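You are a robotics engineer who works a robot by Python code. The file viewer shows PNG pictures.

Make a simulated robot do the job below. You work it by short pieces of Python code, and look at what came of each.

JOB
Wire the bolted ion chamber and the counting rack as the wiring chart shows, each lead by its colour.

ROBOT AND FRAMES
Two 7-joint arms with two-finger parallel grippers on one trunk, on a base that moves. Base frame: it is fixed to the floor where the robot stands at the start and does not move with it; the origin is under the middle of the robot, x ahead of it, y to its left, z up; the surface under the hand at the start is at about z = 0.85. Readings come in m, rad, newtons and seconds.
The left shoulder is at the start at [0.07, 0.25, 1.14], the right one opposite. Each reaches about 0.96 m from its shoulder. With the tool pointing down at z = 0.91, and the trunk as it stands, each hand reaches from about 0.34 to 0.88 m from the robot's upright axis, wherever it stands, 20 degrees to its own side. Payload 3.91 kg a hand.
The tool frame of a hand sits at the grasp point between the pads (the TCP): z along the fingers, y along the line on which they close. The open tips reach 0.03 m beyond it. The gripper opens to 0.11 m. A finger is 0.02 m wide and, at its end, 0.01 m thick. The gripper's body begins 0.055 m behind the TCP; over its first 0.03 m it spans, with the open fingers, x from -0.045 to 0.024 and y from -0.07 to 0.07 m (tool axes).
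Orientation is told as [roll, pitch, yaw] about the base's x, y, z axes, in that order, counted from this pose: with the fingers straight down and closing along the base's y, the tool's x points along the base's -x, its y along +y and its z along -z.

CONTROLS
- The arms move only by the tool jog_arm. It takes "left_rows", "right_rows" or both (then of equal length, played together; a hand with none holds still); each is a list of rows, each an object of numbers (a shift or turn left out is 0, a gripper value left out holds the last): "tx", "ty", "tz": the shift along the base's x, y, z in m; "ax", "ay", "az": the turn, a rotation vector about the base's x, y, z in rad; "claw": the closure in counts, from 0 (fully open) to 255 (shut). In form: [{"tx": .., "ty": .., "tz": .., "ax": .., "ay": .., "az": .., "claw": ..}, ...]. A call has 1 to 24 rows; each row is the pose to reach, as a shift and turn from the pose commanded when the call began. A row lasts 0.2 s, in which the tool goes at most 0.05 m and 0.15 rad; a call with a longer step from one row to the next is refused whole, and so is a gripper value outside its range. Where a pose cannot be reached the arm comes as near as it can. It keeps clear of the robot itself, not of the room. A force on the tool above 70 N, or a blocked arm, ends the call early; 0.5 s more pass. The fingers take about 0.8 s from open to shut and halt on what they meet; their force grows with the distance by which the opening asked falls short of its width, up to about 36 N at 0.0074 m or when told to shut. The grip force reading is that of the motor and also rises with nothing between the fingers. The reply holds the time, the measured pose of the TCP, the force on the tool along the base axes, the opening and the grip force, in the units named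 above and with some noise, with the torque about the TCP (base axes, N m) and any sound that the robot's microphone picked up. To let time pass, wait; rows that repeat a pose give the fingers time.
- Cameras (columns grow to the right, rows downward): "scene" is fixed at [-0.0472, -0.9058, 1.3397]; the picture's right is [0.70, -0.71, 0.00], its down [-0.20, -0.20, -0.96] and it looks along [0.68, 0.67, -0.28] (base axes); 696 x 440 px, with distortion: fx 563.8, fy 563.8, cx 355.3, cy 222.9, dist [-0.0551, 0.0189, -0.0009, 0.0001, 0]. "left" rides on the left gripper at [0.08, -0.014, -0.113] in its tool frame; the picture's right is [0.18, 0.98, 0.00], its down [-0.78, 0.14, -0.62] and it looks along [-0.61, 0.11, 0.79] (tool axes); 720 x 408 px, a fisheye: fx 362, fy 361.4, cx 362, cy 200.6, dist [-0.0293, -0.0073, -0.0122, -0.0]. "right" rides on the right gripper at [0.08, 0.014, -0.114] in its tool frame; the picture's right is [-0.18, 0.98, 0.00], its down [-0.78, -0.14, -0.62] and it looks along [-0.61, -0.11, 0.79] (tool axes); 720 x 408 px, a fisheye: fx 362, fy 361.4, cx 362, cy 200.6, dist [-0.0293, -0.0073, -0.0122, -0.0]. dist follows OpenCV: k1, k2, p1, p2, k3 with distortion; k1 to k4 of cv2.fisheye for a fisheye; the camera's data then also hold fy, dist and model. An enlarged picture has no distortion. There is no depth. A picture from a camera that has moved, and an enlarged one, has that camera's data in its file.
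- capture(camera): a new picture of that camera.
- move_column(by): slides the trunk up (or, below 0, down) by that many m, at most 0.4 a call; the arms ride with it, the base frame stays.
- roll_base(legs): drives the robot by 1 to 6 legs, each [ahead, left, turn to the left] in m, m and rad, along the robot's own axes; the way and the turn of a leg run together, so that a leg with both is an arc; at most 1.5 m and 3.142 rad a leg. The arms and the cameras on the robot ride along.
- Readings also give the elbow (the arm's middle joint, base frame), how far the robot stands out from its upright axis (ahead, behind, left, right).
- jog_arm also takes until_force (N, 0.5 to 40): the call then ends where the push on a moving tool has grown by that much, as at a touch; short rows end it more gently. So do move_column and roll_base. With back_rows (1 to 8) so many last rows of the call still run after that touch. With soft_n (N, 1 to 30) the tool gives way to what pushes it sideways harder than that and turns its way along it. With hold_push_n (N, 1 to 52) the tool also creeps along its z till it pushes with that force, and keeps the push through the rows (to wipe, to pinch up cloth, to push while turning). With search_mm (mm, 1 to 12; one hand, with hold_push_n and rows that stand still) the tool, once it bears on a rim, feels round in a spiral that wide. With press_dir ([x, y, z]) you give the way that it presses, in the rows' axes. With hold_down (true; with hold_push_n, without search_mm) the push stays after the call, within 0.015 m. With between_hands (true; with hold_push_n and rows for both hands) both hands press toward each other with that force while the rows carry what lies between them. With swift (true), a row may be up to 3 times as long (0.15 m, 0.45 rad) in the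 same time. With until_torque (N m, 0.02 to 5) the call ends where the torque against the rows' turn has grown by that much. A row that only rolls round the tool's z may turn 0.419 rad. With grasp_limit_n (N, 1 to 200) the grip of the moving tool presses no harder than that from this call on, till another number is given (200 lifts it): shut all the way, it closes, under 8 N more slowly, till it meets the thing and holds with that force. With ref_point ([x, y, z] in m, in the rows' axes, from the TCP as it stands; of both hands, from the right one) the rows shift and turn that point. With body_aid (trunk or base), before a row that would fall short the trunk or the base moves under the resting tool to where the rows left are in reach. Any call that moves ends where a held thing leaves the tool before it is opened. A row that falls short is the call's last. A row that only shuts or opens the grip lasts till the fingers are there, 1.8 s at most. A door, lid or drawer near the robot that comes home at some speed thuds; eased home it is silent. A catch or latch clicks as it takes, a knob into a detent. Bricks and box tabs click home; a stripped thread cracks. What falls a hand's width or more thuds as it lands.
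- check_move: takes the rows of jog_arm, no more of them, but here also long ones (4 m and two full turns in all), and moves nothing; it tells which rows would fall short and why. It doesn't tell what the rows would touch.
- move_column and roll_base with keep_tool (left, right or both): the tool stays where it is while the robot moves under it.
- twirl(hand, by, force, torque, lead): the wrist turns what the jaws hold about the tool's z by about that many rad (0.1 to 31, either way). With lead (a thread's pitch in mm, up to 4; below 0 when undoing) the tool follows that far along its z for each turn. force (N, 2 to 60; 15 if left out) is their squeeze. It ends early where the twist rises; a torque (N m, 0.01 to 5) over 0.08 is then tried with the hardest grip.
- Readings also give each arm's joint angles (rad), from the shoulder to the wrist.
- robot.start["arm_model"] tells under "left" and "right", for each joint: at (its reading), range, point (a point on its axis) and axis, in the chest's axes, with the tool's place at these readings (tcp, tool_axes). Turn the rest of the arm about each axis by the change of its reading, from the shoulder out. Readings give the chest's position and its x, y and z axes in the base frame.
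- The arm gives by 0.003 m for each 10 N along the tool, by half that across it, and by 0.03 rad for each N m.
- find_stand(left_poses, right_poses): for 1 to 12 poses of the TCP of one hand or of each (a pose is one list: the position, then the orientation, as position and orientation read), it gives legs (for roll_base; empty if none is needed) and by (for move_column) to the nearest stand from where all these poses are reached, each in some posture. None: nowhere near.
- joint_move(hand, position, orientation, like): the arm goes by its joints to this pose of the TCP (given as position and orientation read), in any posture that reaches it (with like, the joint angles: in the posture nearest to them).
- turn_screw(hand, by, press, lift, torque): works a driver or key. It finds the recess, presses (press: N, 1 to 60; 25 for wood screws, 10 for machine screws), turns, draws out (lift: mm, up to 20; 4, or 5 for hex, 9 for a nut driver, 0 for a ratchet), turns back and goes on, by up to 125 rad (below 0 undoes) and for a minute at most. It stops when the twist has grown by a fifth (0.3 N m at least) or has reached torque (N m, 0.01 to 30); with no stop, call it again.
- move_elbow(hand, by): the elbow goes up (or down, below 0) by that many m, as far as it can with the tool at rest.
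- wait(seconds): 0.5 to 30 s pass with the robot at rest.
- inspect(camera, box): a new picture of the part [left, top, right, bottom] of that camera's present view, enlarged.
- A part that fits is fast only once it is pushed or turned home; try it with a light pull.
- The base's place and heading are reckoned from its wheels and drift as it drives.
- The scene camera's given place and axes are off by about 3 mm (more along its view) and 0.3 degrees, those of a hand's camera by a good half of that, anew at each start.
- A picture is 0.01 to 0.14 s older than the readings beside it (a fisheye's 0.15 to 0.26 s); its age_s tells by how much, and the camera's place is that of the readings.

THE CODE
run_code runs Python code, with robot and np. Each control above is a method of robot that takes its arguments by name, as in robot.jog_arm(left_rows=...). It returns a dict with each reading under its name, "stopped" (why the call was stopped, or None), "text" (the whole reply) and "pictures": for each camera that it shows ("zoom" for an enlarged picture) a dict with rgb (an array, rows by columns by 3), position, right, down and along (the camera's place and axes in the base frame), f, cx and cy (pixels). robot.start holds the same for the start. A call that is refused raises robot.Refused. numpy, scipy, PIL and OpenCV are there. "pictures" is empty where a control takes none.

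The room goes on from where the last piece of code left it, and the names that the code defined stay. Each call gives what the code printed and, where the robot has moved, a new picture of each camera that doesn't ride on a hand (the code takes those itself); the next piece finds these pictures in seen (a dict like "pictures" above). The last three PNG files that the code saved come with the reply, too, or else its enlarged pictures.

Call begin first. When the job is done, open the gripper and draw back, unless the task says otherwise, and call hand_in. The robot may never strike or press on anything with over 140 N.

Request:
begin()

```text
The code runs in /workdir/runs/start0.
time_s: 0.0
left_position: [0.6529, 0.2205, 1.2804]
left_orientation: [-0.001, 0.002, 0.001]
left_ft_force: [0.0, -0.3, -0.6]
left_wrist_torque: [0.01, -0.01, 0.0]
left_width: 0.1098
left_finger_force: 0.1
left_joint angles: [2.059, 0.508, -1.504, 1.152, -1.283, 2.011, -2.419]
left_elbow: [0.3889, 0.4285, 1.3109]
right_position: [0.4933, -0.2975, 1.2385]
right_orientation: [0.002, 0.0, 0.0]
right_ft_force: [0.7, 0.0, -1.1]
right_wrist_torque: [-0.03, 0.01, -0.01]
right_width: 0.11
right_finger_force: 0.1
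right_joint angles: [-0.349, 2.393, 0.7, 1.792, -0.791, 1.564, -2.485]
right_elbow: [0.189, -0.5126, 1.4168]
trunk travel left (down, up): [-0.575, 0.365]
robot x, y, heading: [-0.0017, 0.0021, -0.004]
stands out: [0.711, 0.29, 0.502, 0.601]
chest position: [0.0045, -0.0005, 1.1399]
chest axes: [[1.0, 0.0, -0.0037], [0.0, 1.0, 0.0004], [0.0037, -0.0004, 1.0]]
at 0 s; pictures: scene
```

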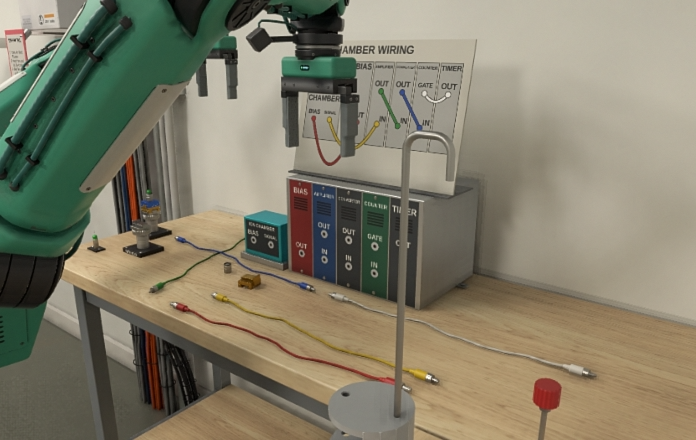

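```python
from PIL import Image
import cv2
def save(p,name): Image.fromarray(p['rgb']).save(name)
print(robot.start.keys())
print(robot.start['arm_model'])
l=robot.capture(camera='left'); r=robot.capture(camera='right')
print(l['text'])
save(l['pictures']['left'],'l.png'); save(r['pictures']['right'],'r.png')
z=robot.inspect(camera='scene',box=[280,30,490,200]); save(z['pictures']['zoom'],'z.png')
print({k:v for k,v in z['pictures']['zoom'].items() if k!='rgb'}, z['pictures']['zoom']['rgb'].shape)
print({k:v for k,v in l['pictures']['left'].items() if k!='rgb'})
```

```text
dict_keys(['stopped', 'text', 'time_s', 'left_position', 'left_orientation', 'left_ft_force', 'left_wrist_torque', 'left_width', 'left_finger_force', 'left_joint angles', 'left_elbow', 'right_position', 'right_orientation', 'right_ft_force', 'right_wrist_torque', 'right_width', 'right_finger_force', 'right_joint angles', 'right_elbow', 'trunk travel left (down, up)', 'robot x, y, heading', 'stands out', 'chest position', 'chest axes', 'pictures', 'arm_model'])
{'left': {'at': [2.05931, 0.50807, -1.50517, 1.15139, -1.28317, 2.01097, -2.4192], 'range': [[-1.15192, 2.96706], [-0.40143, 2.56563], [-2.56563, 2.56563], [0.03491, 2.51327], [-2.86234, 2.86234], [-2.00713, 2.00713], [-3.00197, 3.00197]], 'point': [[0.0658, 0.1748, 0.0005], [0.0658, 0.2504, 0.0005], [0.1582, 0.3088, 0.05], [0.3817, 0.4276, 0.1713], [0.4726, 0.3728, 0.2275], [0.6426, 0.2224, 0.3359], [0.643, 0.2224, 0.2809]], 'axis': [[0.0, -1.0, 0.0004], [-0.4726, 0.0003, 0.8813], [-0.7699, -0.4867, -0.4128], [0.4997, -0.0576, -0.8643], [-0.676, 0.5979, -0.4307], [0.6611, 0.7503, 0.004], [-0.0065, 0.0004, 1.0]], 'slides': [False, False, False, False, False, False, False], 'tcp': [0.6439, 0.2223, 0.1459], 'tool_axes': [[-1.0, -0.0001, -0.0065],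 [-0.0001, 1.0, -0.0004], [0.0065, -0.0004, -1.0]]}, 'right': {'at': [-0.34924, 2.39302, 0.7004, 1.7928, -0.78994, 1.56364, -2.48535], 'range': [[-1.15192, 2.96706], [-0.40143, 2.56563], [-2.56563, 2.56563], [0.03491, 2.51327], [-2.86234, 2.86234], [-2.00713, 2.00713], [-3.00197, 3.00197]], 'point': [[0.0658, -0.174, 0.0006], [0.0658, -0.2496, 0.0007], [0.0956, -0.3312, 0.0834], [0.1824, -0.5123, 0.2796], [0.2848, -0.4512, 0.2934], [0.4841, -0.2976, 0.2929], [0.4845, -0.2976, 0.2379]], 'axis': [[0.0, -1.0, 0.0004], [-0.9409, 0.0001, 0.3388], [0.2482, -0.6804, 0.6895], [-0.4301, 0.5604, 0.7078], [0.792, 0.6105, -0.0021], [-0.6105, 0.792, -0.0036], [0.0062, 0.0002, -1.0]], 'slides': [False, False, False, False, False, False, False], 'tcp': [0.4853, -0.2976, 0.1029], 'tool_axes': [[-1.0, -0.0005, -0.0062], [-0.0005, 1.0, 0.0002], [0.0062, 0.0002, -1.0]]}}
taken
{'position': array([-0.0472, -0.9058,  1.3397]), 'right': array([ 0.6999, -0.7142,  0.    ]), 'down': array([-0.2028, -0.1987, -0.9589]), 'along': array([ 0.6848,  0.6711, -0.2839]), 'f': 1447.9, 'cx': 270.8, 'cy': 499.4, 'age_s': 0.02} (441, 696, 3)
{'position': array([0.5748, 0.2074, 1.3932]), 'right': array([-1.787e-01,  9.839e-01,  2.000e-04]), 'down': array([0.7764, 0.1409, 0.6143]), 'along': array([ 0.6044,  0.1099, -0.7891]), 'f': 362.0, 'cx': 362.0, 'cy': 200.6, 'fy': 361.4, 'dist': array([-0.0293, -0.0073, -0.0122, -0.    ]), 'model': 'fisheye', 'age_s': 0.174}
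at 0 s; pictures: l.png, r.png, z.png
```

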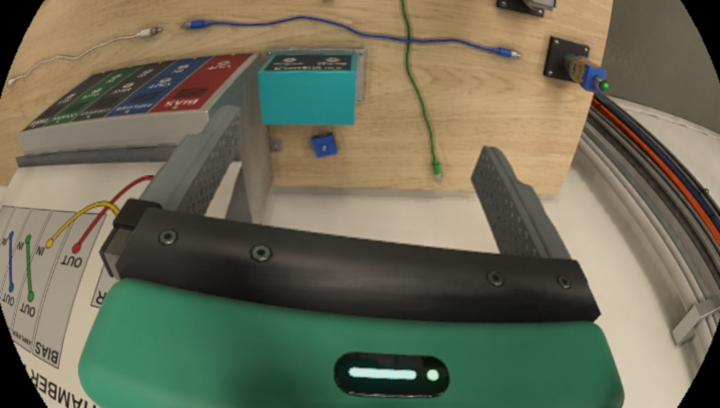

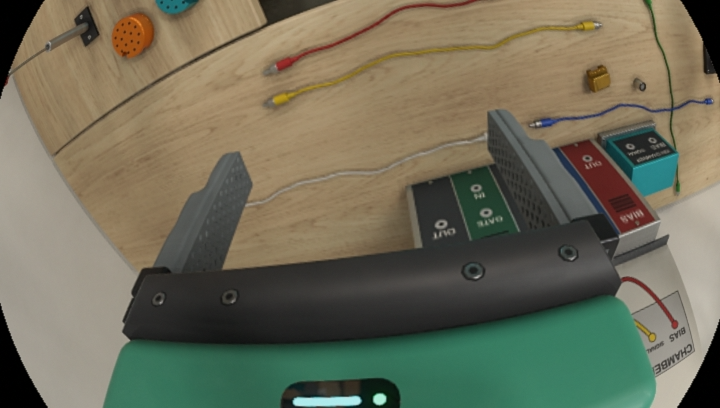

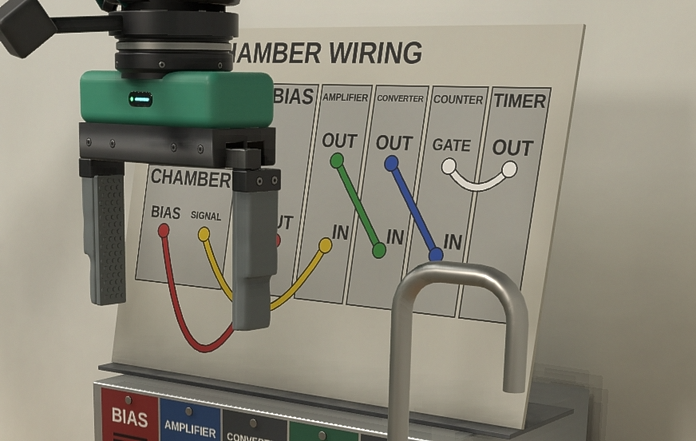

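```python
for i,b in enumerate([[230,170,450,320],[120,210,340,350],[320,300,620,440]]):
    z=robot.inspect(camera='scene',box=b); save(z['pictures']['zoom'],f'z{i}.png')
```

```text
at 0 s; pictures: z0.png, z1.png, z2.png
```

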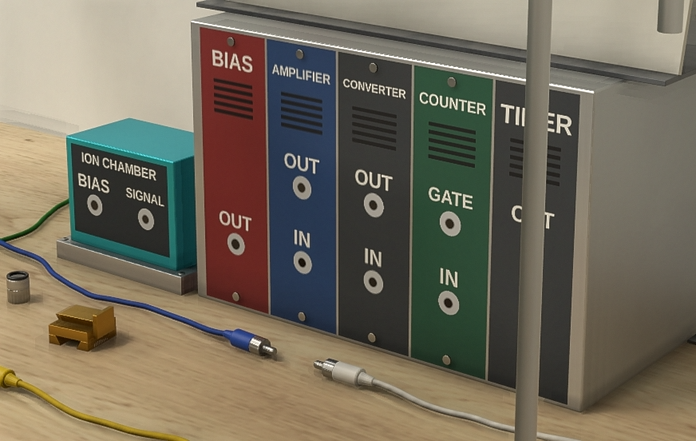

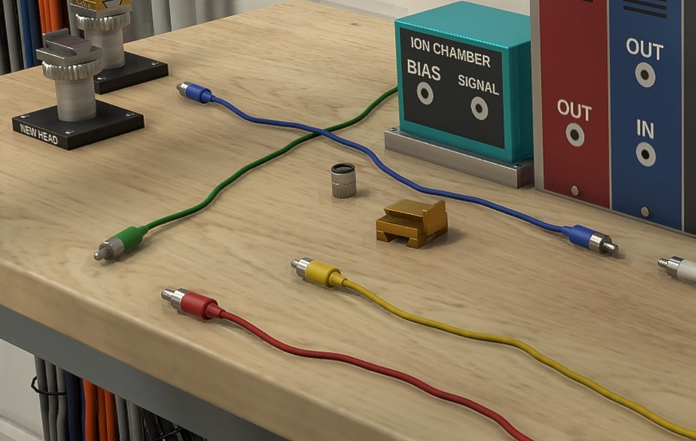

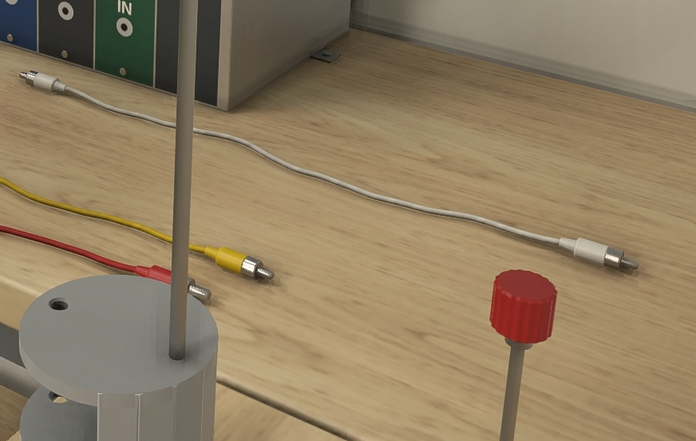

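```python
from scipy.spatial.transform import Rotation as Rot
np.set_printoptions(precision=4,suppress=True,linewidth=150)
SC=dict(position=np.array([-0.0472,-0.9058,1.3397]),right=np.array([0.6999,-0.7142,0.]),down=np.array([-0.2028,-0.1987,-0.9589]),along=np.array([0.6848,0.6711,-0.2839]),f=563.8,cx=355.3,cy=222.9,fy=563.8,dist=np.array([-0.0551,0.0189,-0.0009,0.0001,0]),model='pinhole')
print({k:v for k,v in robot.start['pictures']['scene'].items() if k!='rgb'})
def Kof(p): return np.array([[p['f'],0,p['cx']],[0,p.get('fy',p['f']),p['cy']],[0,0,1.]])
def Rof(p): return np.array([p['right'],p['down'],p['along']],float)
def ray(p,u,v):
    K=Kof(p); pt=np.array([[[u,v]]],float)
    if p.get('model')=='fisheye': n=cv2.fisheye.undistortPoints(pt,K,np.array(p['dist'],float))[0,0]
    elif 'dist' in p: n=cv2.undistortPoints(pt,K,np.array(p['dist'],float))[0,0]
    else: n=np.array([(u-p['cx'])/p['f'],(v-p['cy'])/p['f']])
    d=Rof(p).T@np.array([n[0],n[1],1.]); return np.array(p['position'],float),d/np.linalg.norm(d)
def proj(p,X):
    X=np.atleast_2d(np.array(X,float)); c=(X-p['position'])@Rof(p).T; K=Kof(p)
    if p.get('model')=='fisheye':
        r=np.hypot(c[:,0],c[:,1]); th=np.arctan2(r,c[:,2]); k=p['dist']
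        td=th*(1+k[0]*th**2+k[1]*th**4+k[2]*th**6+k[3]*th**8); s=td/np.maximum(r,1e-9)
        o=np.stack([K[0,0]*c[:,0]*s+K[0,2],K[1,1]*c[:,1]*s+K[1,2]],1)
    elif 'dist' in p: o=cv2.projectPoints(c,np.zeros(3),np.zeros(3),K,np.array(p['dist'],float))[0][:,0]
    else: o=np.stack([p['f']*c[:,0]/c[:,2]+p['cx'],p['f']*c[:,1]/c[:,2]+p['cy']],1)
    return o[0] if len(o)==1 else o
def onz(p,u,v,z=0.85):
    o,d=ray(p,u,v); return o+d*(z-o[2])/d[2]
def onplane(p,u,v,P0,n):
    o,d=ray(p,u,v); return o+d*((np.array(P0)-o)@n)/(d@n)
def tri(obs):
    A=np.zeros((3,3));b=np.zeros(3);rs=[]
    for p,u,v in obs:
        o,d=ray(p,u,v);M=np.eye(3)-np.outer(d,d);A+=M;b+=M@o;rs.append((o,d))
    X=np.linalg.solve(A,b)
    return X,np.array([np.linalg.norm(np.cross(X-o,d)) for o,d in rs])
S=robot.start['pictures']['scene']; L0=l['pictures']['left'];R0=r['pictures']['right']
for n,(u,v) in dict(red1=(178,306),red2=(395,385),yel1=(221,297),yel2=(423,376),wh1=(339,297),wh2=(577,370),bl1=(181,239),bl2=(305,287),gr1=(157,288),rackL=(290,270),rackR=(418,310),rackBack=(474,275),ch1=(242,260),ch2=(284,271),tabFL=(60,277),tabBL=(210,210),brass=(249,287),cyl=(228,273)).items():
    print(n,onz(S,u,v,0.855))
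print('tri')
print(tri([(S,178,306),(R0,0,0)]))
print('red2',tri([(S,395,385),(R0,281,65)]))
print('yel2',tri([(S,423,376),(R0,280,99)]))
print('yel1',tri([(S,221,297),(R0,588,25)]))
print('bl2',tri([(S,305,287),(R0,546,122),(L0,197,24)]))
print('bl1',tri([(S,181,239),(L0,505,52)]))
print('redknob',tri([(S,547,390),(R0,132,33)]))
```

```text
{'position': array([-0.0472, -0.9058,  1.3397]), 'right': array([ 0.6999, -0.7142,  0.    ]), 'down': array([-0.2028, -0.1987, -0.9589]), 'along': array([ 0.6848,  0.6711, -0.2839]), 'f': 563.8, 'cx': 355.3, 'cy': 222.9, 'fy': 563.8, 'dist': array([-0.0551,  0.0189, -0.0009,  0.0001,  0.    ]), 'model': 'radial', 'age_s': 0.02}
red1 [0.4452 0.0808 0.855 ]
red2 [ 0.5365 -0.4194  0.855 ]
yel1 [0.532  0.0573 0.855 ]
yel2 [ 0.5869 -0.4345  0.855 ]
wh1 [ 0.7067 -0.1191  0.855 ]
wh2 [ 0.7735 -0.6042  0.855 ]
bl1 [0.6708 0.4749 0.855 ]
bl2 [ 0.6916 -0.0275  0.855 ]
gr1 [0.459  0.1983 0.855 ]
rackL [0.7337 0.0756 0.855 ]
rackR [ 0.7727 -0.2773  0.855 ]
rackBack [ 1.0108 -0.2533  0.855 ]
ch1 [0.6932 0.2136 0.855 ]
ch2 [0.7197 0.0807 0.855 ]
tabFL [0.3288 0.4183 0.855 ]
tabBL [0.8936 0.6863 0.855 ]
brass [0.6052 0.0598 0.855 ]
cyl [0.6194 0.1637 0.855 ]
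tri
(array([ 0.1978, -0.5736,  1.1623]), array([0.0709, 0.0709]))
red2 (array([ 0.5332, -0.4223,  0.8579]), array([0.0002, 0.0002]))
yel2 (array([ 0.5839, -0.4376,  0.8581]), array([0.0008, 0.0008]))
yel1 (array([0.5205, 0.0437, 0.8634]), array([0.003, 0.003]))
bl2 (array([ 0.6875, -0.03  ,  0.8587]), array([0.0023, 0.0033, 0.0017]))
bl1 (array([0.6541, 0.4453, 0.8657]), array([0.0012, 0.0012]))
redknob (array([ 0.4448, -0.638 ,  0.9582]), array([0.0656, 0.0656]))
at 0 s; pictures: none, as the robot has not moved
```

```python
R00=np.diag([-1.,1,-1])
ST={'r':robot.start}
def upd(r):
    if 'left_position' in r: ST['r']=r
    return r
def pos(h): return np.array(ST['r'][h+'_position'],float)
def ori(h): return Rot.from_euler('xyz',ST['r'][h+'_orientation'])
def toolR(h): return ori(h).as_matrix()@R00
def E(roll=0,tilt=0,yaw=0): return Rot.from_euler('xyz',np.radians([roll,-tilt,yaw]))
def mkrows(h,wps,claw=None,step=0.04,astep=0.13):
    p0=pos(h);o0=ori(h);rows=[];pp,oo=p0,o0
    for P,O in wps:
        P=pp if P is None else np.array(P,float); O=oo if O is None else O
        rv=(O*oo.inv()).as_rotvec()
        n=max(1,int(np.ceil(np.linalg.norm(P-pp)/step)),int(np.ceil(np.linalg.norm(rv)/astep)))
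        for i in range(1,n+1):
            p=pp+(P-pp)*i/n;o=Rot.from_rotvec(rv*i/n)*oo
            rows.append((p,o))
        pp,oo=P,O
    return rows
def torows(h,seq,claw=None):
    p0=pos(h);o0=ori(h);out=[]
    for p,o in seq:
        d=p-p0;a=(o*o0.inv()).as_rotvec()
        rw=dict(tx=float(d[0]),ty=float(d[1]),tz=float(d[2]),ax=float(a[0]),ay=float(a[1]),az=float(a[2]))
        if claw is not None: rw['claw']=claw
        out.append(rw)
    return out
def show(h):
    r=ST['r'];print(h,'t=%.1f'%r['time_s'],'p',pos(h),'rpy',np.degrees(r[h+'_orientation']).round(1),'F',r[h+'_ft_force'],'w',r[h+'_width'],'gf',r[h+'_finger_force'],'q',r[h+'_joint angles'],'elb',r[h+'_elbow'],'stop',r['stopped'])
def go(h,wps,claw=None,step=0.04,astep=0.13,quiet=False,**kw):
    seq=mkrows(h,wps,step=step,astep=astep)
    while seq:
        part,seq=seq[:24],seq[24:]
        r=upd(robot.jog_arm(**{h+'_rows':torows(h,part,claw)},**kw))
        err=np.linalg.norm(pos(h)-part[-1][0]);ae=(ori(h)*part[-1][1].inv()).magnitude()
        if r['stopped'] or err>0.01 or ae>0.06:
            print('!! stopped/short',r['stopped'],err,ae); print(r['text']); break
    if not quiet: show(h)
    return r
def chk(h,wps):
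    p0=pos(h);o0=ori(h);seq=[];pp,oo=p0,o0
    for P,O in wps:
        pp=pp if P is None else np.array(P,float); oo=oo if O is None else O; seq.append((pp,oo))
    r=robot.check_move(**{h+'_rows':torows(h,seq)}); print(r['text']); return r
def cap(c,name=None,flip=True):
    p=robot.capture(camera=c)['pictures'][c]
    if name: save(p,name)
    return p
def zoom(c,box,name=None):
    p=robot.inspect(camera=c,box=[int(round(b)) for b in box])['pictures']['zoom']
    if name: save(p,name)
    return p
chk('left',[([0.45,0.25,1.30],E(0,0,0))])
chk('right',[([0.45,-0.25,1.30],E(0,0,0))])
n0=np.array([0.994,0.11,0]);P0=np.array([0.7337,0.0756,0.85])
for n,(u,v) in dict(rackTL=(289,175),rackTR=(421,201),bout=(302,253),ampO=(324,234),ampI=(324,260),cO=(348,240),cI=(348,266),gate=(374,246),ctI=(374,273),hookT=(430,133)).items():
    print(n,onplane(S,u,v,P0,n0))
```

```text
every row is in reach
every row is in reach
rackTL [0.7345 0.0682 1.0844]
rackTR [ 0.7725 -0.2753  1.0786]
bout [0.7382 0.0351 0.9066]
ampO [ 0.7457 -0.0327  0.9657]
ampI [ 0.7455 -0.0314  0.9048]
cO [ 0.7531 -0.0998  0.9656]
cI [ 0.7531 -0.0995  0.9067]
gate [ 0.7606 -0.1678  0.9666]
ctI [ 0.7607 -0.1685  0.9074]
hookT [ 0.7741 -0.2894  1.2072]
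at 0 s; pictures: scene
```

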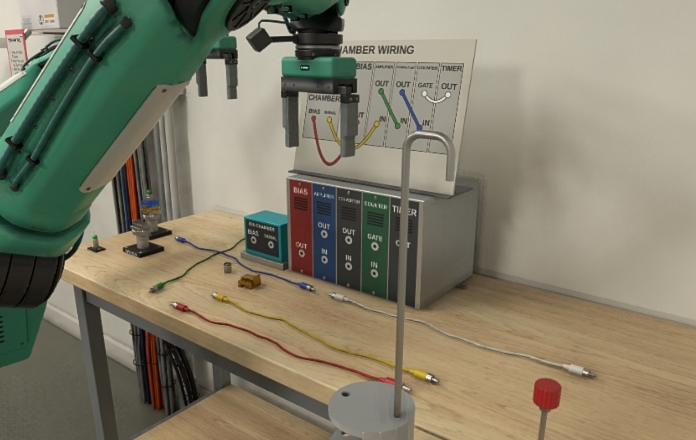

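```python
def sv(p,name):
    Image.fromarray(p['rgb'][::-1,::-1].copy()).save(name)
go('left',[([0.50,0.22,1.28],E(0,0,0))])
L1=cap('left','l1.png')
go('right',[([0.40,-0.30,1.28],E(0,0,0))])
R1=cap('right','r1.png')
go('left',[([0.42,0.25,1.20],E(0,0,0))])
L2=cap('left','l2.png')
```

```text
left t=2.0 p [0.5013 0.222  1.2821] rpy [-0.1  0.1  0.1] F [-0.9, -0.4, -1.0] w 0.1098 gf 0.1 q [2.396, 0.738, -1.796, 1.688, -0.929, 1.838, -2.173] elb [0.2856, 0.5036, 1.3632] stop None
right t=3.6 p [ 0.3978 -0.3035  1.2808] rpy [0.1 0.  0. ] F [-0.6, 0.3, 0.7] w 0.11 gf 0.0 q [-0.15, 2.272, 0.754, 1.944, -0.719, 1.717, -2.37] elb [0.1237, -0.5445, 1.405] stop None
left t=4.7 p [0.4182 0.2522 1.2   ] rpy [ 0.1 -0.1  0.1] F [0.0, -0.3, 0.1] w 0.1098 gf 0.0 q [2.412, 0.967, -1.827, 2.08, -0.951, 1.735, -2.037] elb [0.239, 0.5668, 1.3206] stop None
at 5 s; pictures: scene, l1.png, r1.png, l2.png
```

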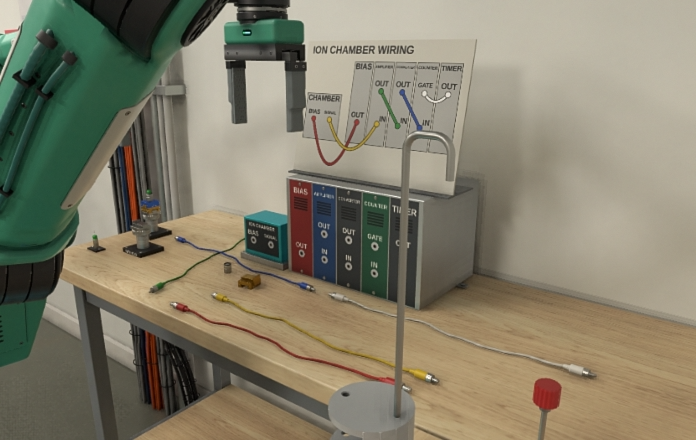

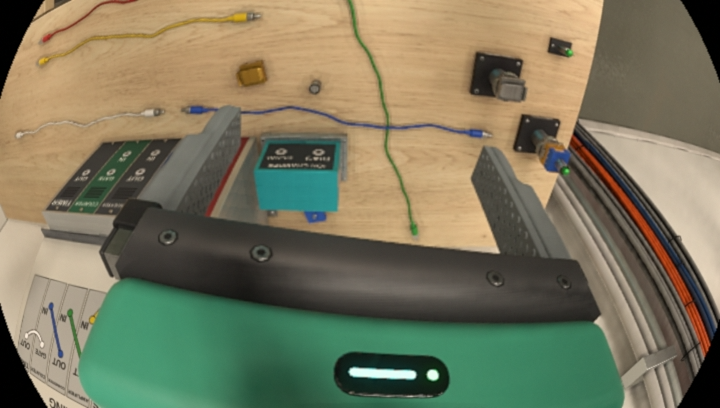

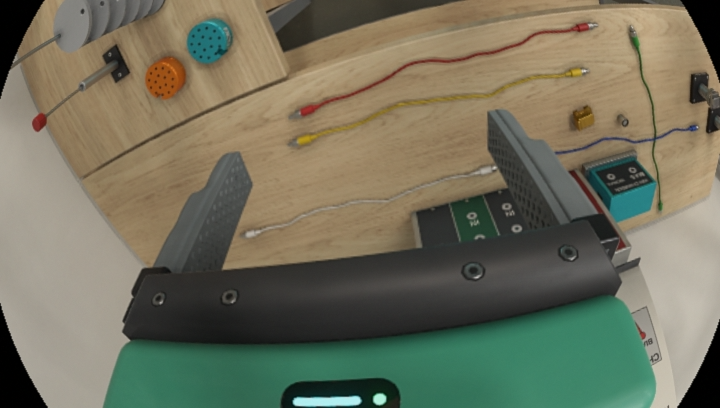

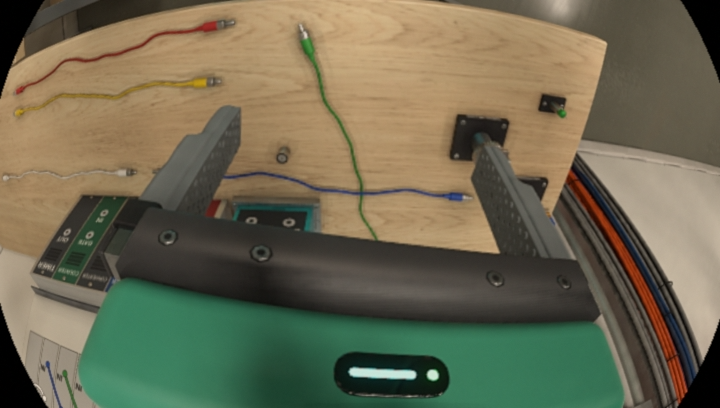

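```python
def ortho(p,x0=0.25,x1=1.05,y0=-0.75,y1=0.7,z=0.853,s=900,grid=0.1):
    xs=x1-np.arange(int((x1-x0)*s))/s; ys=y1-np.arange(int((y1-y0)*s))/s
    X,Y=np.meshgrid(xs,ys,indexing='ij');P=np.stack([X.ravel(),Y.ravel(),np.full(X.size,z)],1)
    if p.get('model')=='fisheye' or 'dist' not in p: uv=proj(p,P)
    else:
        c=(P-p['position'])@Rof(p).T;x=c[:,0]/c[:,2];y=c[:,1]/c[:,2];r2=x*x+y*y;k=p['dist'];f=1+k[0]*r2+k[1]*r2*r2
        uv=np.stack([p['f']*(x*f+2*k[2]*x*y+k[3]*(r2+2*x*x))+p['cx'],p['f']*(y*f+k[2]*(r2+2*y*y)+2*k[3]*x*y)+p['cy']],1)
    uv=uv.reshape(X.shape+(2,)).astype(np.float32)
    im=cv2.remap(p['rgb'],uv[...,0],uv[...,1],cv2.INTER_CUBIC)
    if grid:
        for x in np.arange(np.ceil(x0/grid)*grid,x1,grid):
            v=int(round((x1-x)*s));cv2.line(im,(0,v),(12,v),(255,255,255),1);cv2.putText(im,'%.2f'%x,(14,v+4),0,0.4,(255,255,255),1)
            for y in np.arange(np.ceil(y0/grid)*grid,y1,grid):
                cv2.drawMarker(im,(int(round((y1-y)*s)),v),(0,0,0),cv2.MARKER_CROSS,5,1)
        for y in np.arange(np.ceil(y0/grid)*grid,y1,grid):
            u=int(round((y1-y)*s));cv2.putText(im,'%.2f'%y,(u-15,12),0,0.4,(255,255,255),1)
    return im
Image.fromarray(ortho(L1)).save('o1.png');Image.fromarray(ortho(R1,x0=0.1)).save('o2.png')
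print('redknob',tri([(S,547,392),(R1,39,122)]))
print('rodbase on plate',onz(R1,116,64,0.85))
print('disc top',tri([(S,372,402),(R1,72,30)]))
print('orange',onz(R1,166,77,0.87),'teal',onz(R1,209,42,0.87),'sidecorner',onz(R1,287,77,0.85))
X=tri([(S,397,415),(R1,58,37)]);print('rod foot',X)
for z in [1.15,1.2,1.25]: print(onz(S,430,133,z))
```

```text
redknob (array([ 0.3478, -0.7386,  1.0765]), array([0.0003, 0.0003]))
rodbase on plate [ 0.3461 -0.7416  0.85  ]
disc top (array([ 0.2624, -0.6236,  1.0554]), array([0.0009, 0.0009]))
orange [ 0.4052 -0.6303  0.87  ] teal [ 0.374  -0.5331  0.87  ] sidecorner [ 0.469  -0.4331  0.85  ]
rod foot (array([ 0.2587, -0.6531,  1.058 ]), array([0.0006, 0.0006]))
[ 1.1284 -0.0235  1.15  ]
[ 0.8185 -0.256   1.2   ]
[ 0.5087 -0.4886  1.25  ]
at 5 s; pictures: o1.png, o2.png
```

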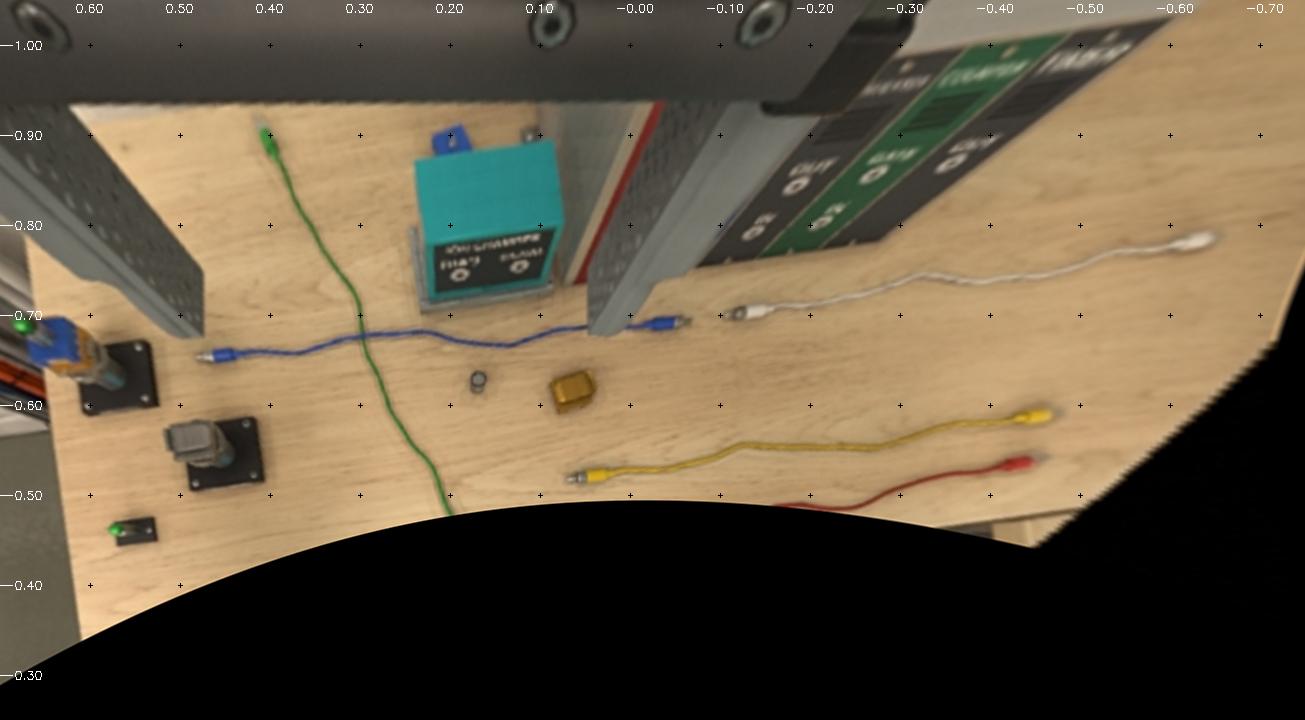

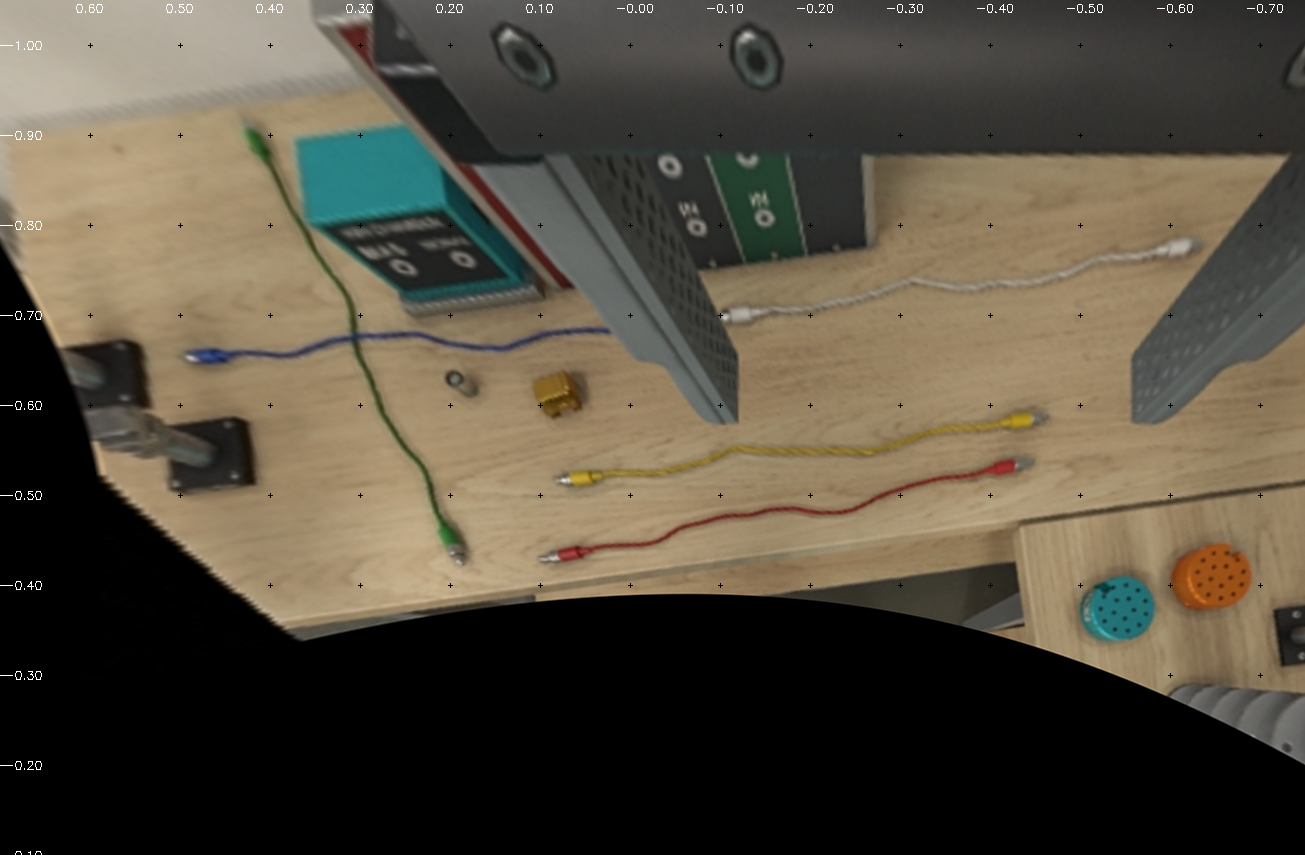

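```python
AM=robot.start['arm_model']
def chest():
    r=ST['r'];return np.array(r['chest position'],float),np.array(r['chest axes'],float).T
def fk(h,q,pts=False):
    m=AM[h];T=np.eye(4);P=[];A=[]
    for i in range(7):
        a=np.array(m['axis'][i],float);a/=np.linalg.norm(a);p=np.array(m['point'][i])
        P.append(T[:3,:3]@p+T[:3,3]);A.append(T[:3,:3]@a)
        R=Rot.from_rotvec(a*(q[i]-m['at'][i])).as_matrix();Ti=np.eye(4);Ti[:3,:3]=R;Ti[:3,3]=p-R@p;T=T@Ti
    c,C=chest()
    tcp=c+C@(T[:3,:3]@np.array(m['tcp'])+T[:3,3]);R=C@T[:3,:3]@np.array(m['tool_axes']).T
    if pts: return tcp,R,np.array(P)@C.T+c,np.array(A)@C.T
    return tcp,R
def qnow(h): return np.array(ST['r'][h+'_joint angles'],float)
for h in ['left','right']:
    t,R,P,A=fk(h,qnow(h),True);print(t,pos(h),Rot.from_matrix(R@toolR(h).T).magnitude(),P[3],ST['r'][h+'_elbow'])
from scipy.optimize import least_squares
def ik(h,P,O,q0,w=0.01):
    Rt=O.as_matrix()@R00;rg=np.array(AM[h]['range'])
    def f(q):
        t,R=fk(h,q);return np.r_[(t-P)*5,Rot.from_matrix(R@Rt.T).as_rotvec(),w*(q-q0)]
    s=least_squares(f,np.clip(q0,rg[:,0]+0.06,rg[:,1]-0.06),bounds=(rg[:,0]+0.05,rg[:,1]-0.05),max_nfev=60)
    return s.x,np.linalg.norm(s.fun[:6])
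print('--');chk('left',[([0.52,0.12,1.0],E(0,35,6))])
print('--');chk('left',[([0.52,0.03,1.0],E(0,35,96)),([0.52,0.03,0.875],E(0,35,96))])
print('--');chk('left',[([0.655,0.43,1.1],E(0,35,96)),([0.655,0.43,0.875],E(0,35,96))])
print('--');chk('left',[([0.55,-0.1,1.0],E(0,35,6)),([0.71,-0.17,0.92],E(0,35,6))])
print('--');chk('right',[([0.55,-0.1,1.0],E(0,35,6)),([0.70,0.03,0.92],E(0,35,6))])
print('--');chk('right',[([0.55,-0.3,1.0],E(0,35,-84)),([0.55,-0.3,0.875],E(0,35,-84))])
```

```text
[0.4128 0.2513 1.203 ] [0.4182 0.2522 1.2   ] 0.0035213587281905886 [0.2339 0.568  1.3203] [0.239, 0.5668, 1.3206]
[ 0.3928 -0.3026  1.2854] [ 0.3981 -0.3038  1.2808] 0.002267839807352604 [ 0.1225 -0.547   1.4058] [0.1267, -0.5446, 1.4035]
--
every row is in reach
--
every row is in reach
--
every row is in reach
--
every row is in reach
--
right hand would fall short: row 2 (row 2: joint 1, 2 at its end (1 is at the shoulder); short by 0.21 m and 0.0 rad; another posture of the arm reaches the last pose; with body_aid the robot looks for a place from which the rows are in reach)
--
right hand would fall short: row 2 (row 2: joint 1, 2 at its end (1 is at the shoulder); short by 0.02 m and 0.0 rad; another posture of the arm reaches the last pose; with body_aid the robot looks for a place from which the rows are in reach)
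at 5 s; pictures: scene
```

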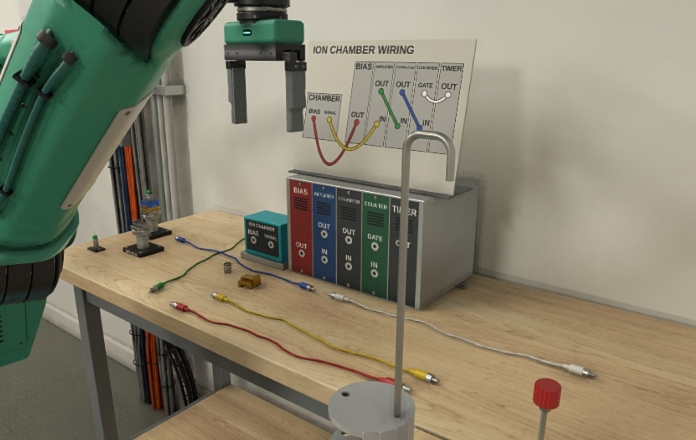

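```python
go('left',[([0.52,0.15,1.05],E(0,35,6)),([0.56,0.13,0.97],E(0,35,6))])
A1=cap('left','a1.png')
go('left',[([0.58,-0.02,0.99],E(0,35,6))])
A2=cap('left','a2.png')
go('left',[([0.60,-0.12,1.0],E(0,35,6))])
A3=cap('left','a3.png')
```

```text
left t=7.6 p [0.5611 0.1308 0.969 ] rpy [  0.2 -35.    5.9] F [0.2, -0.2, 0.5] w 0.1098 gf 0.1 q [1.997, 0.576, -2.091, 2.154, -2.068, 1.223, -1.333] elb [0.3884, 0.4581, 1.272] stop None
left t=9.0 p [ 0.5789 -0.0232  0.9938] rpy [  0.3 -35.    5.9] F [-0.2, -0.2, 1.1] w 0.1098 gf 0.0 q [1.955, 0.202, -1.95, 1.878, -1.915, 1.307, -1.285] elb [0.44, 0.3121, 1.2826] stop None
left t=10.2 p [ 0.6001 -0.1193  0.9989] rpy [ -0.2 -35.1   6.1] F [0.9, -0.3, 0.0] w 0.1098 gf 0.0 q [1.922, -0.026, -1.906, 1.607, -1.85, 1.321, -1.333] elb [0.4485, 0.2194, 1.2685] stop None
at 10 s; pictures: scene, a1.png, a2.png, a3.png
```

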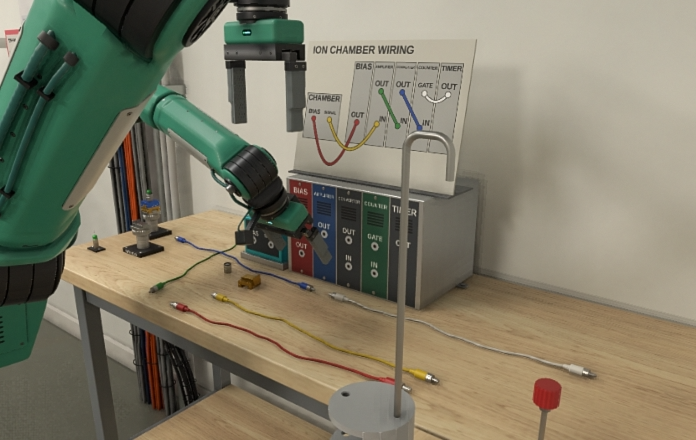

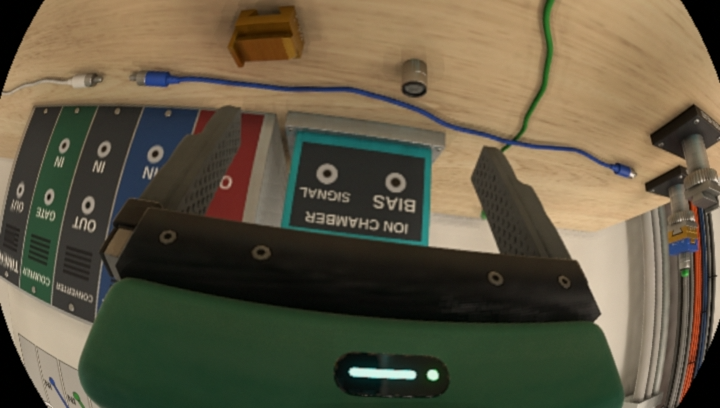

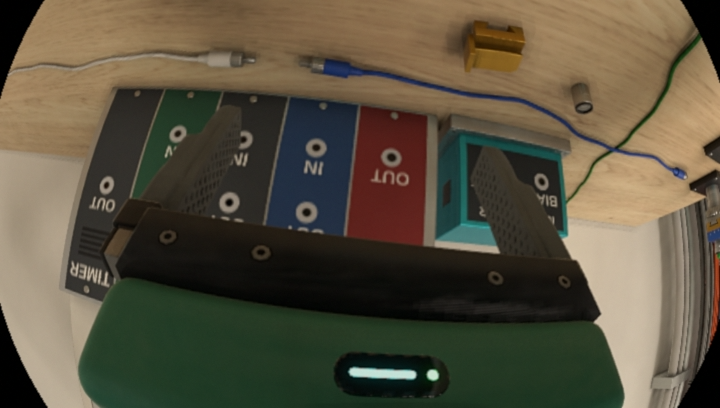

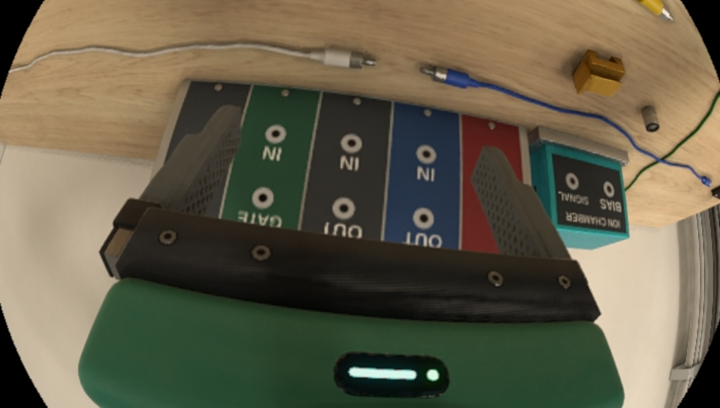

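```python
def ringc(p,u,v,r=13):
    # centre of the bright ring near (u,v)
    k=6;g=p['rgb'].astype(float).min(2)
    M=np.float32([[k,0,-k*(u-r)],[0,k,-k*(v-r)]]);c=cv2.warpAffine(g,M,(2*r*k,2*r*k),flags=cv2.INTER_CUBIC)
    th=(np.percentile(c,92)+np.percentile(c,15))/2
    cs,_=cv2.findContours((c>th).astype(np.uint8),cv2.RETR_EXTERNAL,cv2.CHAIN_APPROX_NONE)
    cs=[x for x in cs if len(x)>20 and cv2.pointPolygonTest(cv2.convexHull(x),(r*k,r*k),False)>0]
    if not cs: return u,v
    e=cv2.fitEllipse(max(cs,key=cv2.contourArea));return e[0][0]/k+u-r,e[0][1]/k+v-r
ob=dict(CB=[(A1,396,182),(A2,542,182),(A3,609,189)],CS=[(A1,326,173),(A3,572,181)],BO=[(A2,391,157)],AI=[(A1,155,154),(A2,316,147),(A3,426,154)],AO=[(A2,306,212),(A3,423,217)],VI=[(A1,102,149),(A3,351,143)],VO=[(A1,88,204),(A2,229,202),(A3,343,208)],NI=[(A1,64,145),(A2,178,133),(A3,275,134)],NG=[(A1,49,196),(A3,263,198)],TO=[(A1,20,190),(A2,106,185)])
sc=dict(CB=(254,240),CS=(271,244),BO=(302,253),AI=(324,260),AO=(324,234),VI=(348,266),VO=(348,240),NI=(374,273),NG=(374,246))
for k,o in ob.items():
    o=[(p,*ringc(p,u,v)) for p,u,v in o];ob[k]=o
    if len(o)>1: X,e=tri(o);print(k,X,e,proj(S,X),sc.get(k))
z1=zoom('left',[300,30,480,132],'z1.png');z2=zoom('left',[300,110,460,200],'z2.png')
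```

```text
CB [0.7134 0.1926 0.9034] [0.0008 0.0008 0.0015] [252.6395 241.5388] (254, 240)
CS [0.7218 0.1331 0.9035] [0.0011 0.0011] [270.1869 246.2453] (271, 244)
AI [ 0.7452 -0.0318  0.9046] [0.0007 0.0007 0.0013] [324.0034 260.1444] (324, 260)
AO [ 0.7461 -0.0311  0.9641] [0.001 0.001] [323.6408 234.5301] (324, 234)
VI [ 0.7547 -0.0994  0.9047] [0.001 0.001] [348.5152 266.6487] (348, 266)
VO [ 0.7546 -0.0988  0.965 ] [0.0005 0.0007 0.0012] [348.1701 240.0072] (348, 240)
NI [ 0.7645 -0.167   0.9054] [0.0006 0.0006 0.0012] [374.6904 273.2877] (374, 273)
NG [ 0.7643 -0.1665  0.965 ] [0.0008 0.0008] [374.7484 246.1604] (374, 246)
TO [ 0.7748 -0.2348  0.9662] [0.0001 0.0001] [403.6729 252.1398] None
at 10 s; pictures: z1.png, z2.png
```

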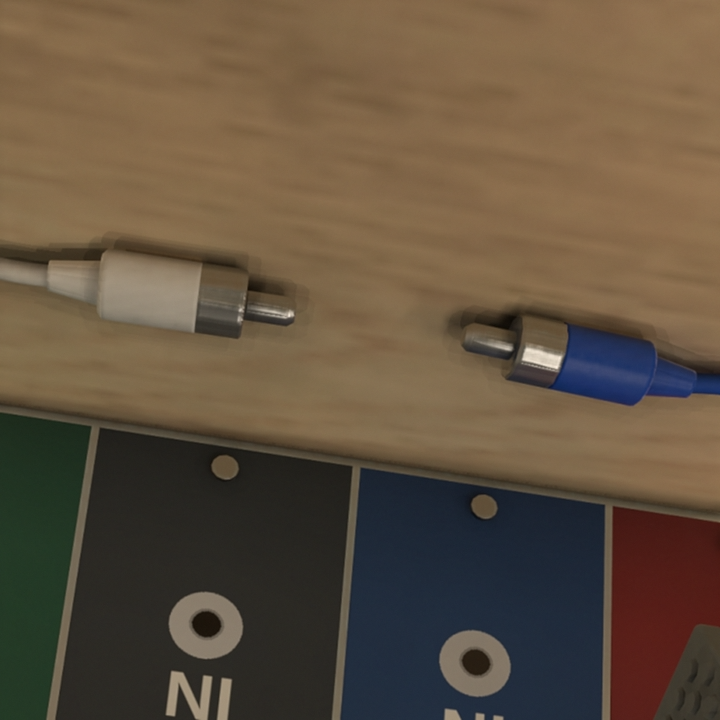

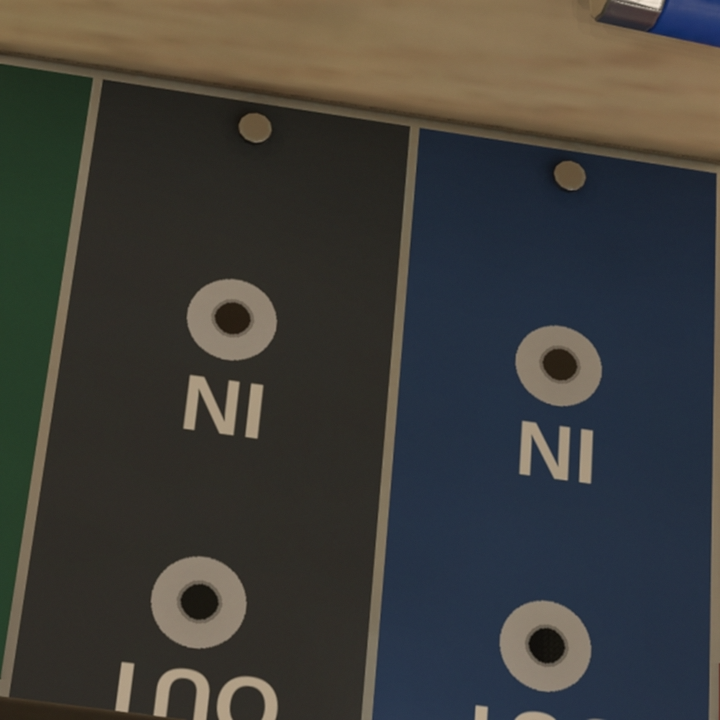

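```python
pts=dict(tip=(294,311),colF=(244,302),colB=(197,296),bodyB=(99,285),relB=(48,276),top=(150,254),bot=(145,327))
W={k:onz(z1,*v,0.858) for k,v in pts.items()}
for k in W: print(k,W[k],np.linalg.norm(W[k]-W['tip']))
def angsize(p,a,b,X): 
    return np.arccos(ray(p,*a)[1]@ray(p,*b)[1])*np.linalg.norm(X-p['position'])
print('body dia',angsize(z1,(150,254),(144,327),W['colB']),'pin',angsize(z1,(270,293),(267,322),W['tip']),'cable',angsize(z1,(20,259),(18,284),W['relB']))
print('hole',angsize(z2,(215,317),(250,320),np.array([0.7547,-0.0994,0.9047])),'ring',angsize(z2,(187,316),(277,323),np.array([0.7547,-0.0994,0.9047])))
YAW=8.1;N=np.array([np.cos(np.radians(YAW)),np.sin(np.radians(YAW)),0]);T=np.array([-N[1],N[0],0]);Z=np.array([0,0,1.])
VI=np.array([0.7548,-0.0992,0.9048])
SO=dict(VI=VI,VO=VI+0.06*Z,AI=VI+0.0684*T,AO=VI+0.0684*T+0.06*Z,BO=VI+0.1368*T,NI=VI-0.0684*T,NG=VI-0.0684*T+0.06*Z,TO=VI-0.1368*T+0.06*Z,CB=np.array([0.7134,0.1926,0.9036]),CS=np.array([0.7218,0.1331,0.9036]))
print(SO, onplane(A2,*ob['BO'][0][1:],VI,N))
# postures of right arm
rng=np.random.default_rng(0);rg=np.array(AM['right']['range'])
def sols(h,P,O,n=25):
    rg=np.array(AM[h]['range']);out=[]
    for i in range(n):
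        q,e=ik(h,np.array(P),O,rng.uniform(rg[:,0],rg[:,1]),w=0.001)
        if e<0.01: out.append(q)
    for q in sorted(out,key=lambda q:q[0]): print(q.round(2),fk(h,q,True)[2][3].round(2))
sols('right',[0.40,-0.30,1.28],E(0,0,0))
```

```text
tip [ 0.6933 -0.0989  0.858 ] 0.0
colF [ 0.6946 -0.1096  0.858 ] 0.010807527917946093
colB [ 0.6966 -0.1195  0.858 ] 0.02083399778454044
bodyB [ 0.7011 -0.1399  0.858 ] 0.041725211758134456
relB [ 0.7024 -0.1506  0.858 ] 0.05252395974088948
top [ 0.6881 -0.1312  0.858 ] 0.032763451313741504
bot [ 0.7105 -0.1282  0.858 ] 0.033995935348852174
body dia 0.0143238047180703 pin 0.005751647109882673 cable 0.004881072239720818
hole 0.007134984790176313 ring 0.01833344197281325
{'VI': array([ 0.7548, -0.0992,  0.9048]), 'VO': array([ 0.7548, -0.0992,  0.9648]), 'AI': array([ 0.7452, -0.0315,  0.9048]), 'AO': array([ 0.7452, -0.0315,  0.9648]), 'BO': array([0.7355, 0.0362, 0.9048]), 'NI': array([ 0.7644, -0.1669,  0.9048]), 'NG': array([ 0.7644, -0.1669,  0.9648]), 'TO': array([ 0.7741, -0.2346,  0.9648]), 'CB': array([0.7134, 0.1926, 0.9036]), 'CS': array([0.7218, 0.1331, 0.9036])} [0.7356 0.0357 0.905 ]
[-0.58  2.14  1.31  1.94  2.28 -1.92  0.99] [ 0.2  -0.58  1.33]
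[-0.48  2.16  1.18  1.94 -0.84  1.88 -2.19] [ 0.18 -0.57  1.35]
[-0.04  2.4   0.56  1.94  2.5  -1.61  0.65] [ 0.1  -0.51  1.44]
[ 0.    2.46  0.48  1.94  2.55 -1.56  0.59] [ 0.09 -0.5   1.46]
[ 0.03  2.51  0.41  1.94  2.59 -1.53  0.54] [ 0.08 -0.48  1.47]
[ 2.49  1.01 -1.74  1.94 -0.88  1.96 -2.12] [ 0.21 -0.58  1.32]
[ 2.49  1.01 -1.74  1.94 -0.88  1.96 -2.12] [ 0.21 -0.58  1.32]
[ 2.49  1.01 -1.74  1.94  2.27 -1.96  1.02] [ 0.21 -0.58  1.32]
[ 2.49  1.01 -1.74  1.94  2.27 -1.96  1.02] [ 0.21 -0.58  1.32]
at 10 s; pictures: none, as the robot has not moved
```

```python
go('left',[([0.55,-0.05,1.08],E(0,35,6)),([0.58,0.2,1.12],E(0,35,50)),([0.655,0.36,1.05],E(0,35,95))],claw=150)
B1=cap('left','b1.png')
z=zoom('scene',[100,150,300,280],'z.png')
```

```text
left t=14.2 p [0.6547 0.3611 1.0465] rpy [ -0.2 -35.3  95.1] F [0.1, 0.5, 0.5] w 0.0452 gf 0.0 q [2.039, 0.63, -2.143, 1.487, -1.597, 1.782, -0.777] elb [0.3715, 0.4718, 1.2815] stop None
at 14 s; pictures: scene, b1.png, z.png
```

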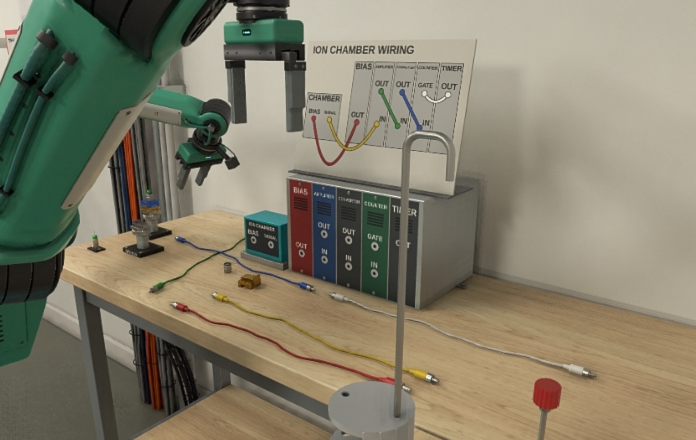

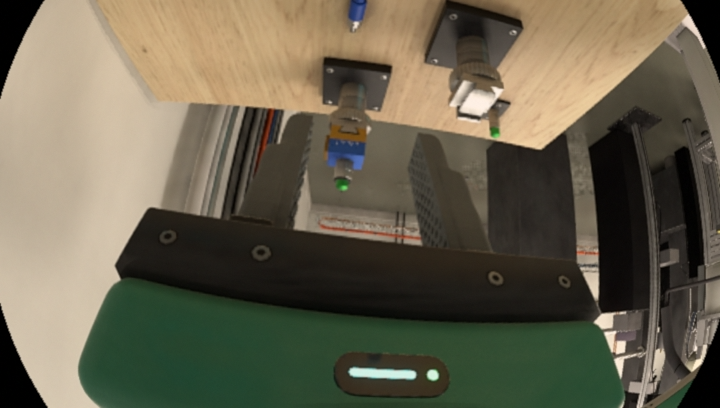

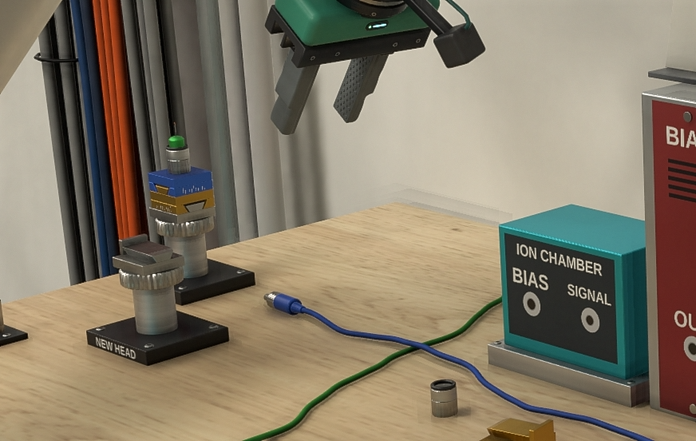

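```python
print('stand1 head',tri([(B1,478,101),(z,146,250)]),'stand2 top',tri([(B1,343,185),(z,177,142)]))
print('tip',tri([(B1,354,30),(z,265,299)]))
def tool_for(G,yaw,tilt=35,zt=None):
    # TCP pose that puts the pad contact centre at G (on the plug axis, 6 mm over the lowest corner)
    O=E(0,tilt,yaw);R=O.as_matrix()@R00;th=np.radians(tilt)
    f=np.array([np.cos(np.radians(yaw)),np.sin(np.radians(yaw)),0])
    mid=0.006*(1/np.tan(th)-np.tan(th))/2
    corner=np.array(G)-mid*f-0.006*Z
    return corner-0.03*R[:,2]-0.01*R[:,0],O
P,O=tool_for([0.655,0.44,0.8575],95);print(P)
go('left',[(P+[0,-0.01,0.07],O)],claw=165)
B2=cap('left','b2.png');u,v=proj(B2,[0.655,0.45,0.8575]);print(u,v)
zb=zoom('left',[u-50,v-50,u+50,v+50],'z.png')
```

```text
stand1 head (array([0.5487, 0.4486, 0.9279]), array([0.0028, 0.0028])) stand2 top (array([0.6336, 0.5623, 0.9796]), array([0.0015, 0.0015]))
tip (array([0.6548, 0.4768, 0.859 ]), array([0.0016, 0.0016]))
[0.656  0.4288 0.8818]
left t=15.4 p [0.6559 0.4154 0.9513] rpy [  0.2 -34.9  95. ] F [-0.7, 0.7, -0.1] w 0.0389 gf 0.0 q [1.906, 0.71, -2.194, 1.478, -1.71, 1.634, -0.784] elb [0.3724, 0.4991, 1.2372] stop None
367.5238954252433 54.90047701799344
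at 15 s; pictures: scene, b2.png, z.png
```

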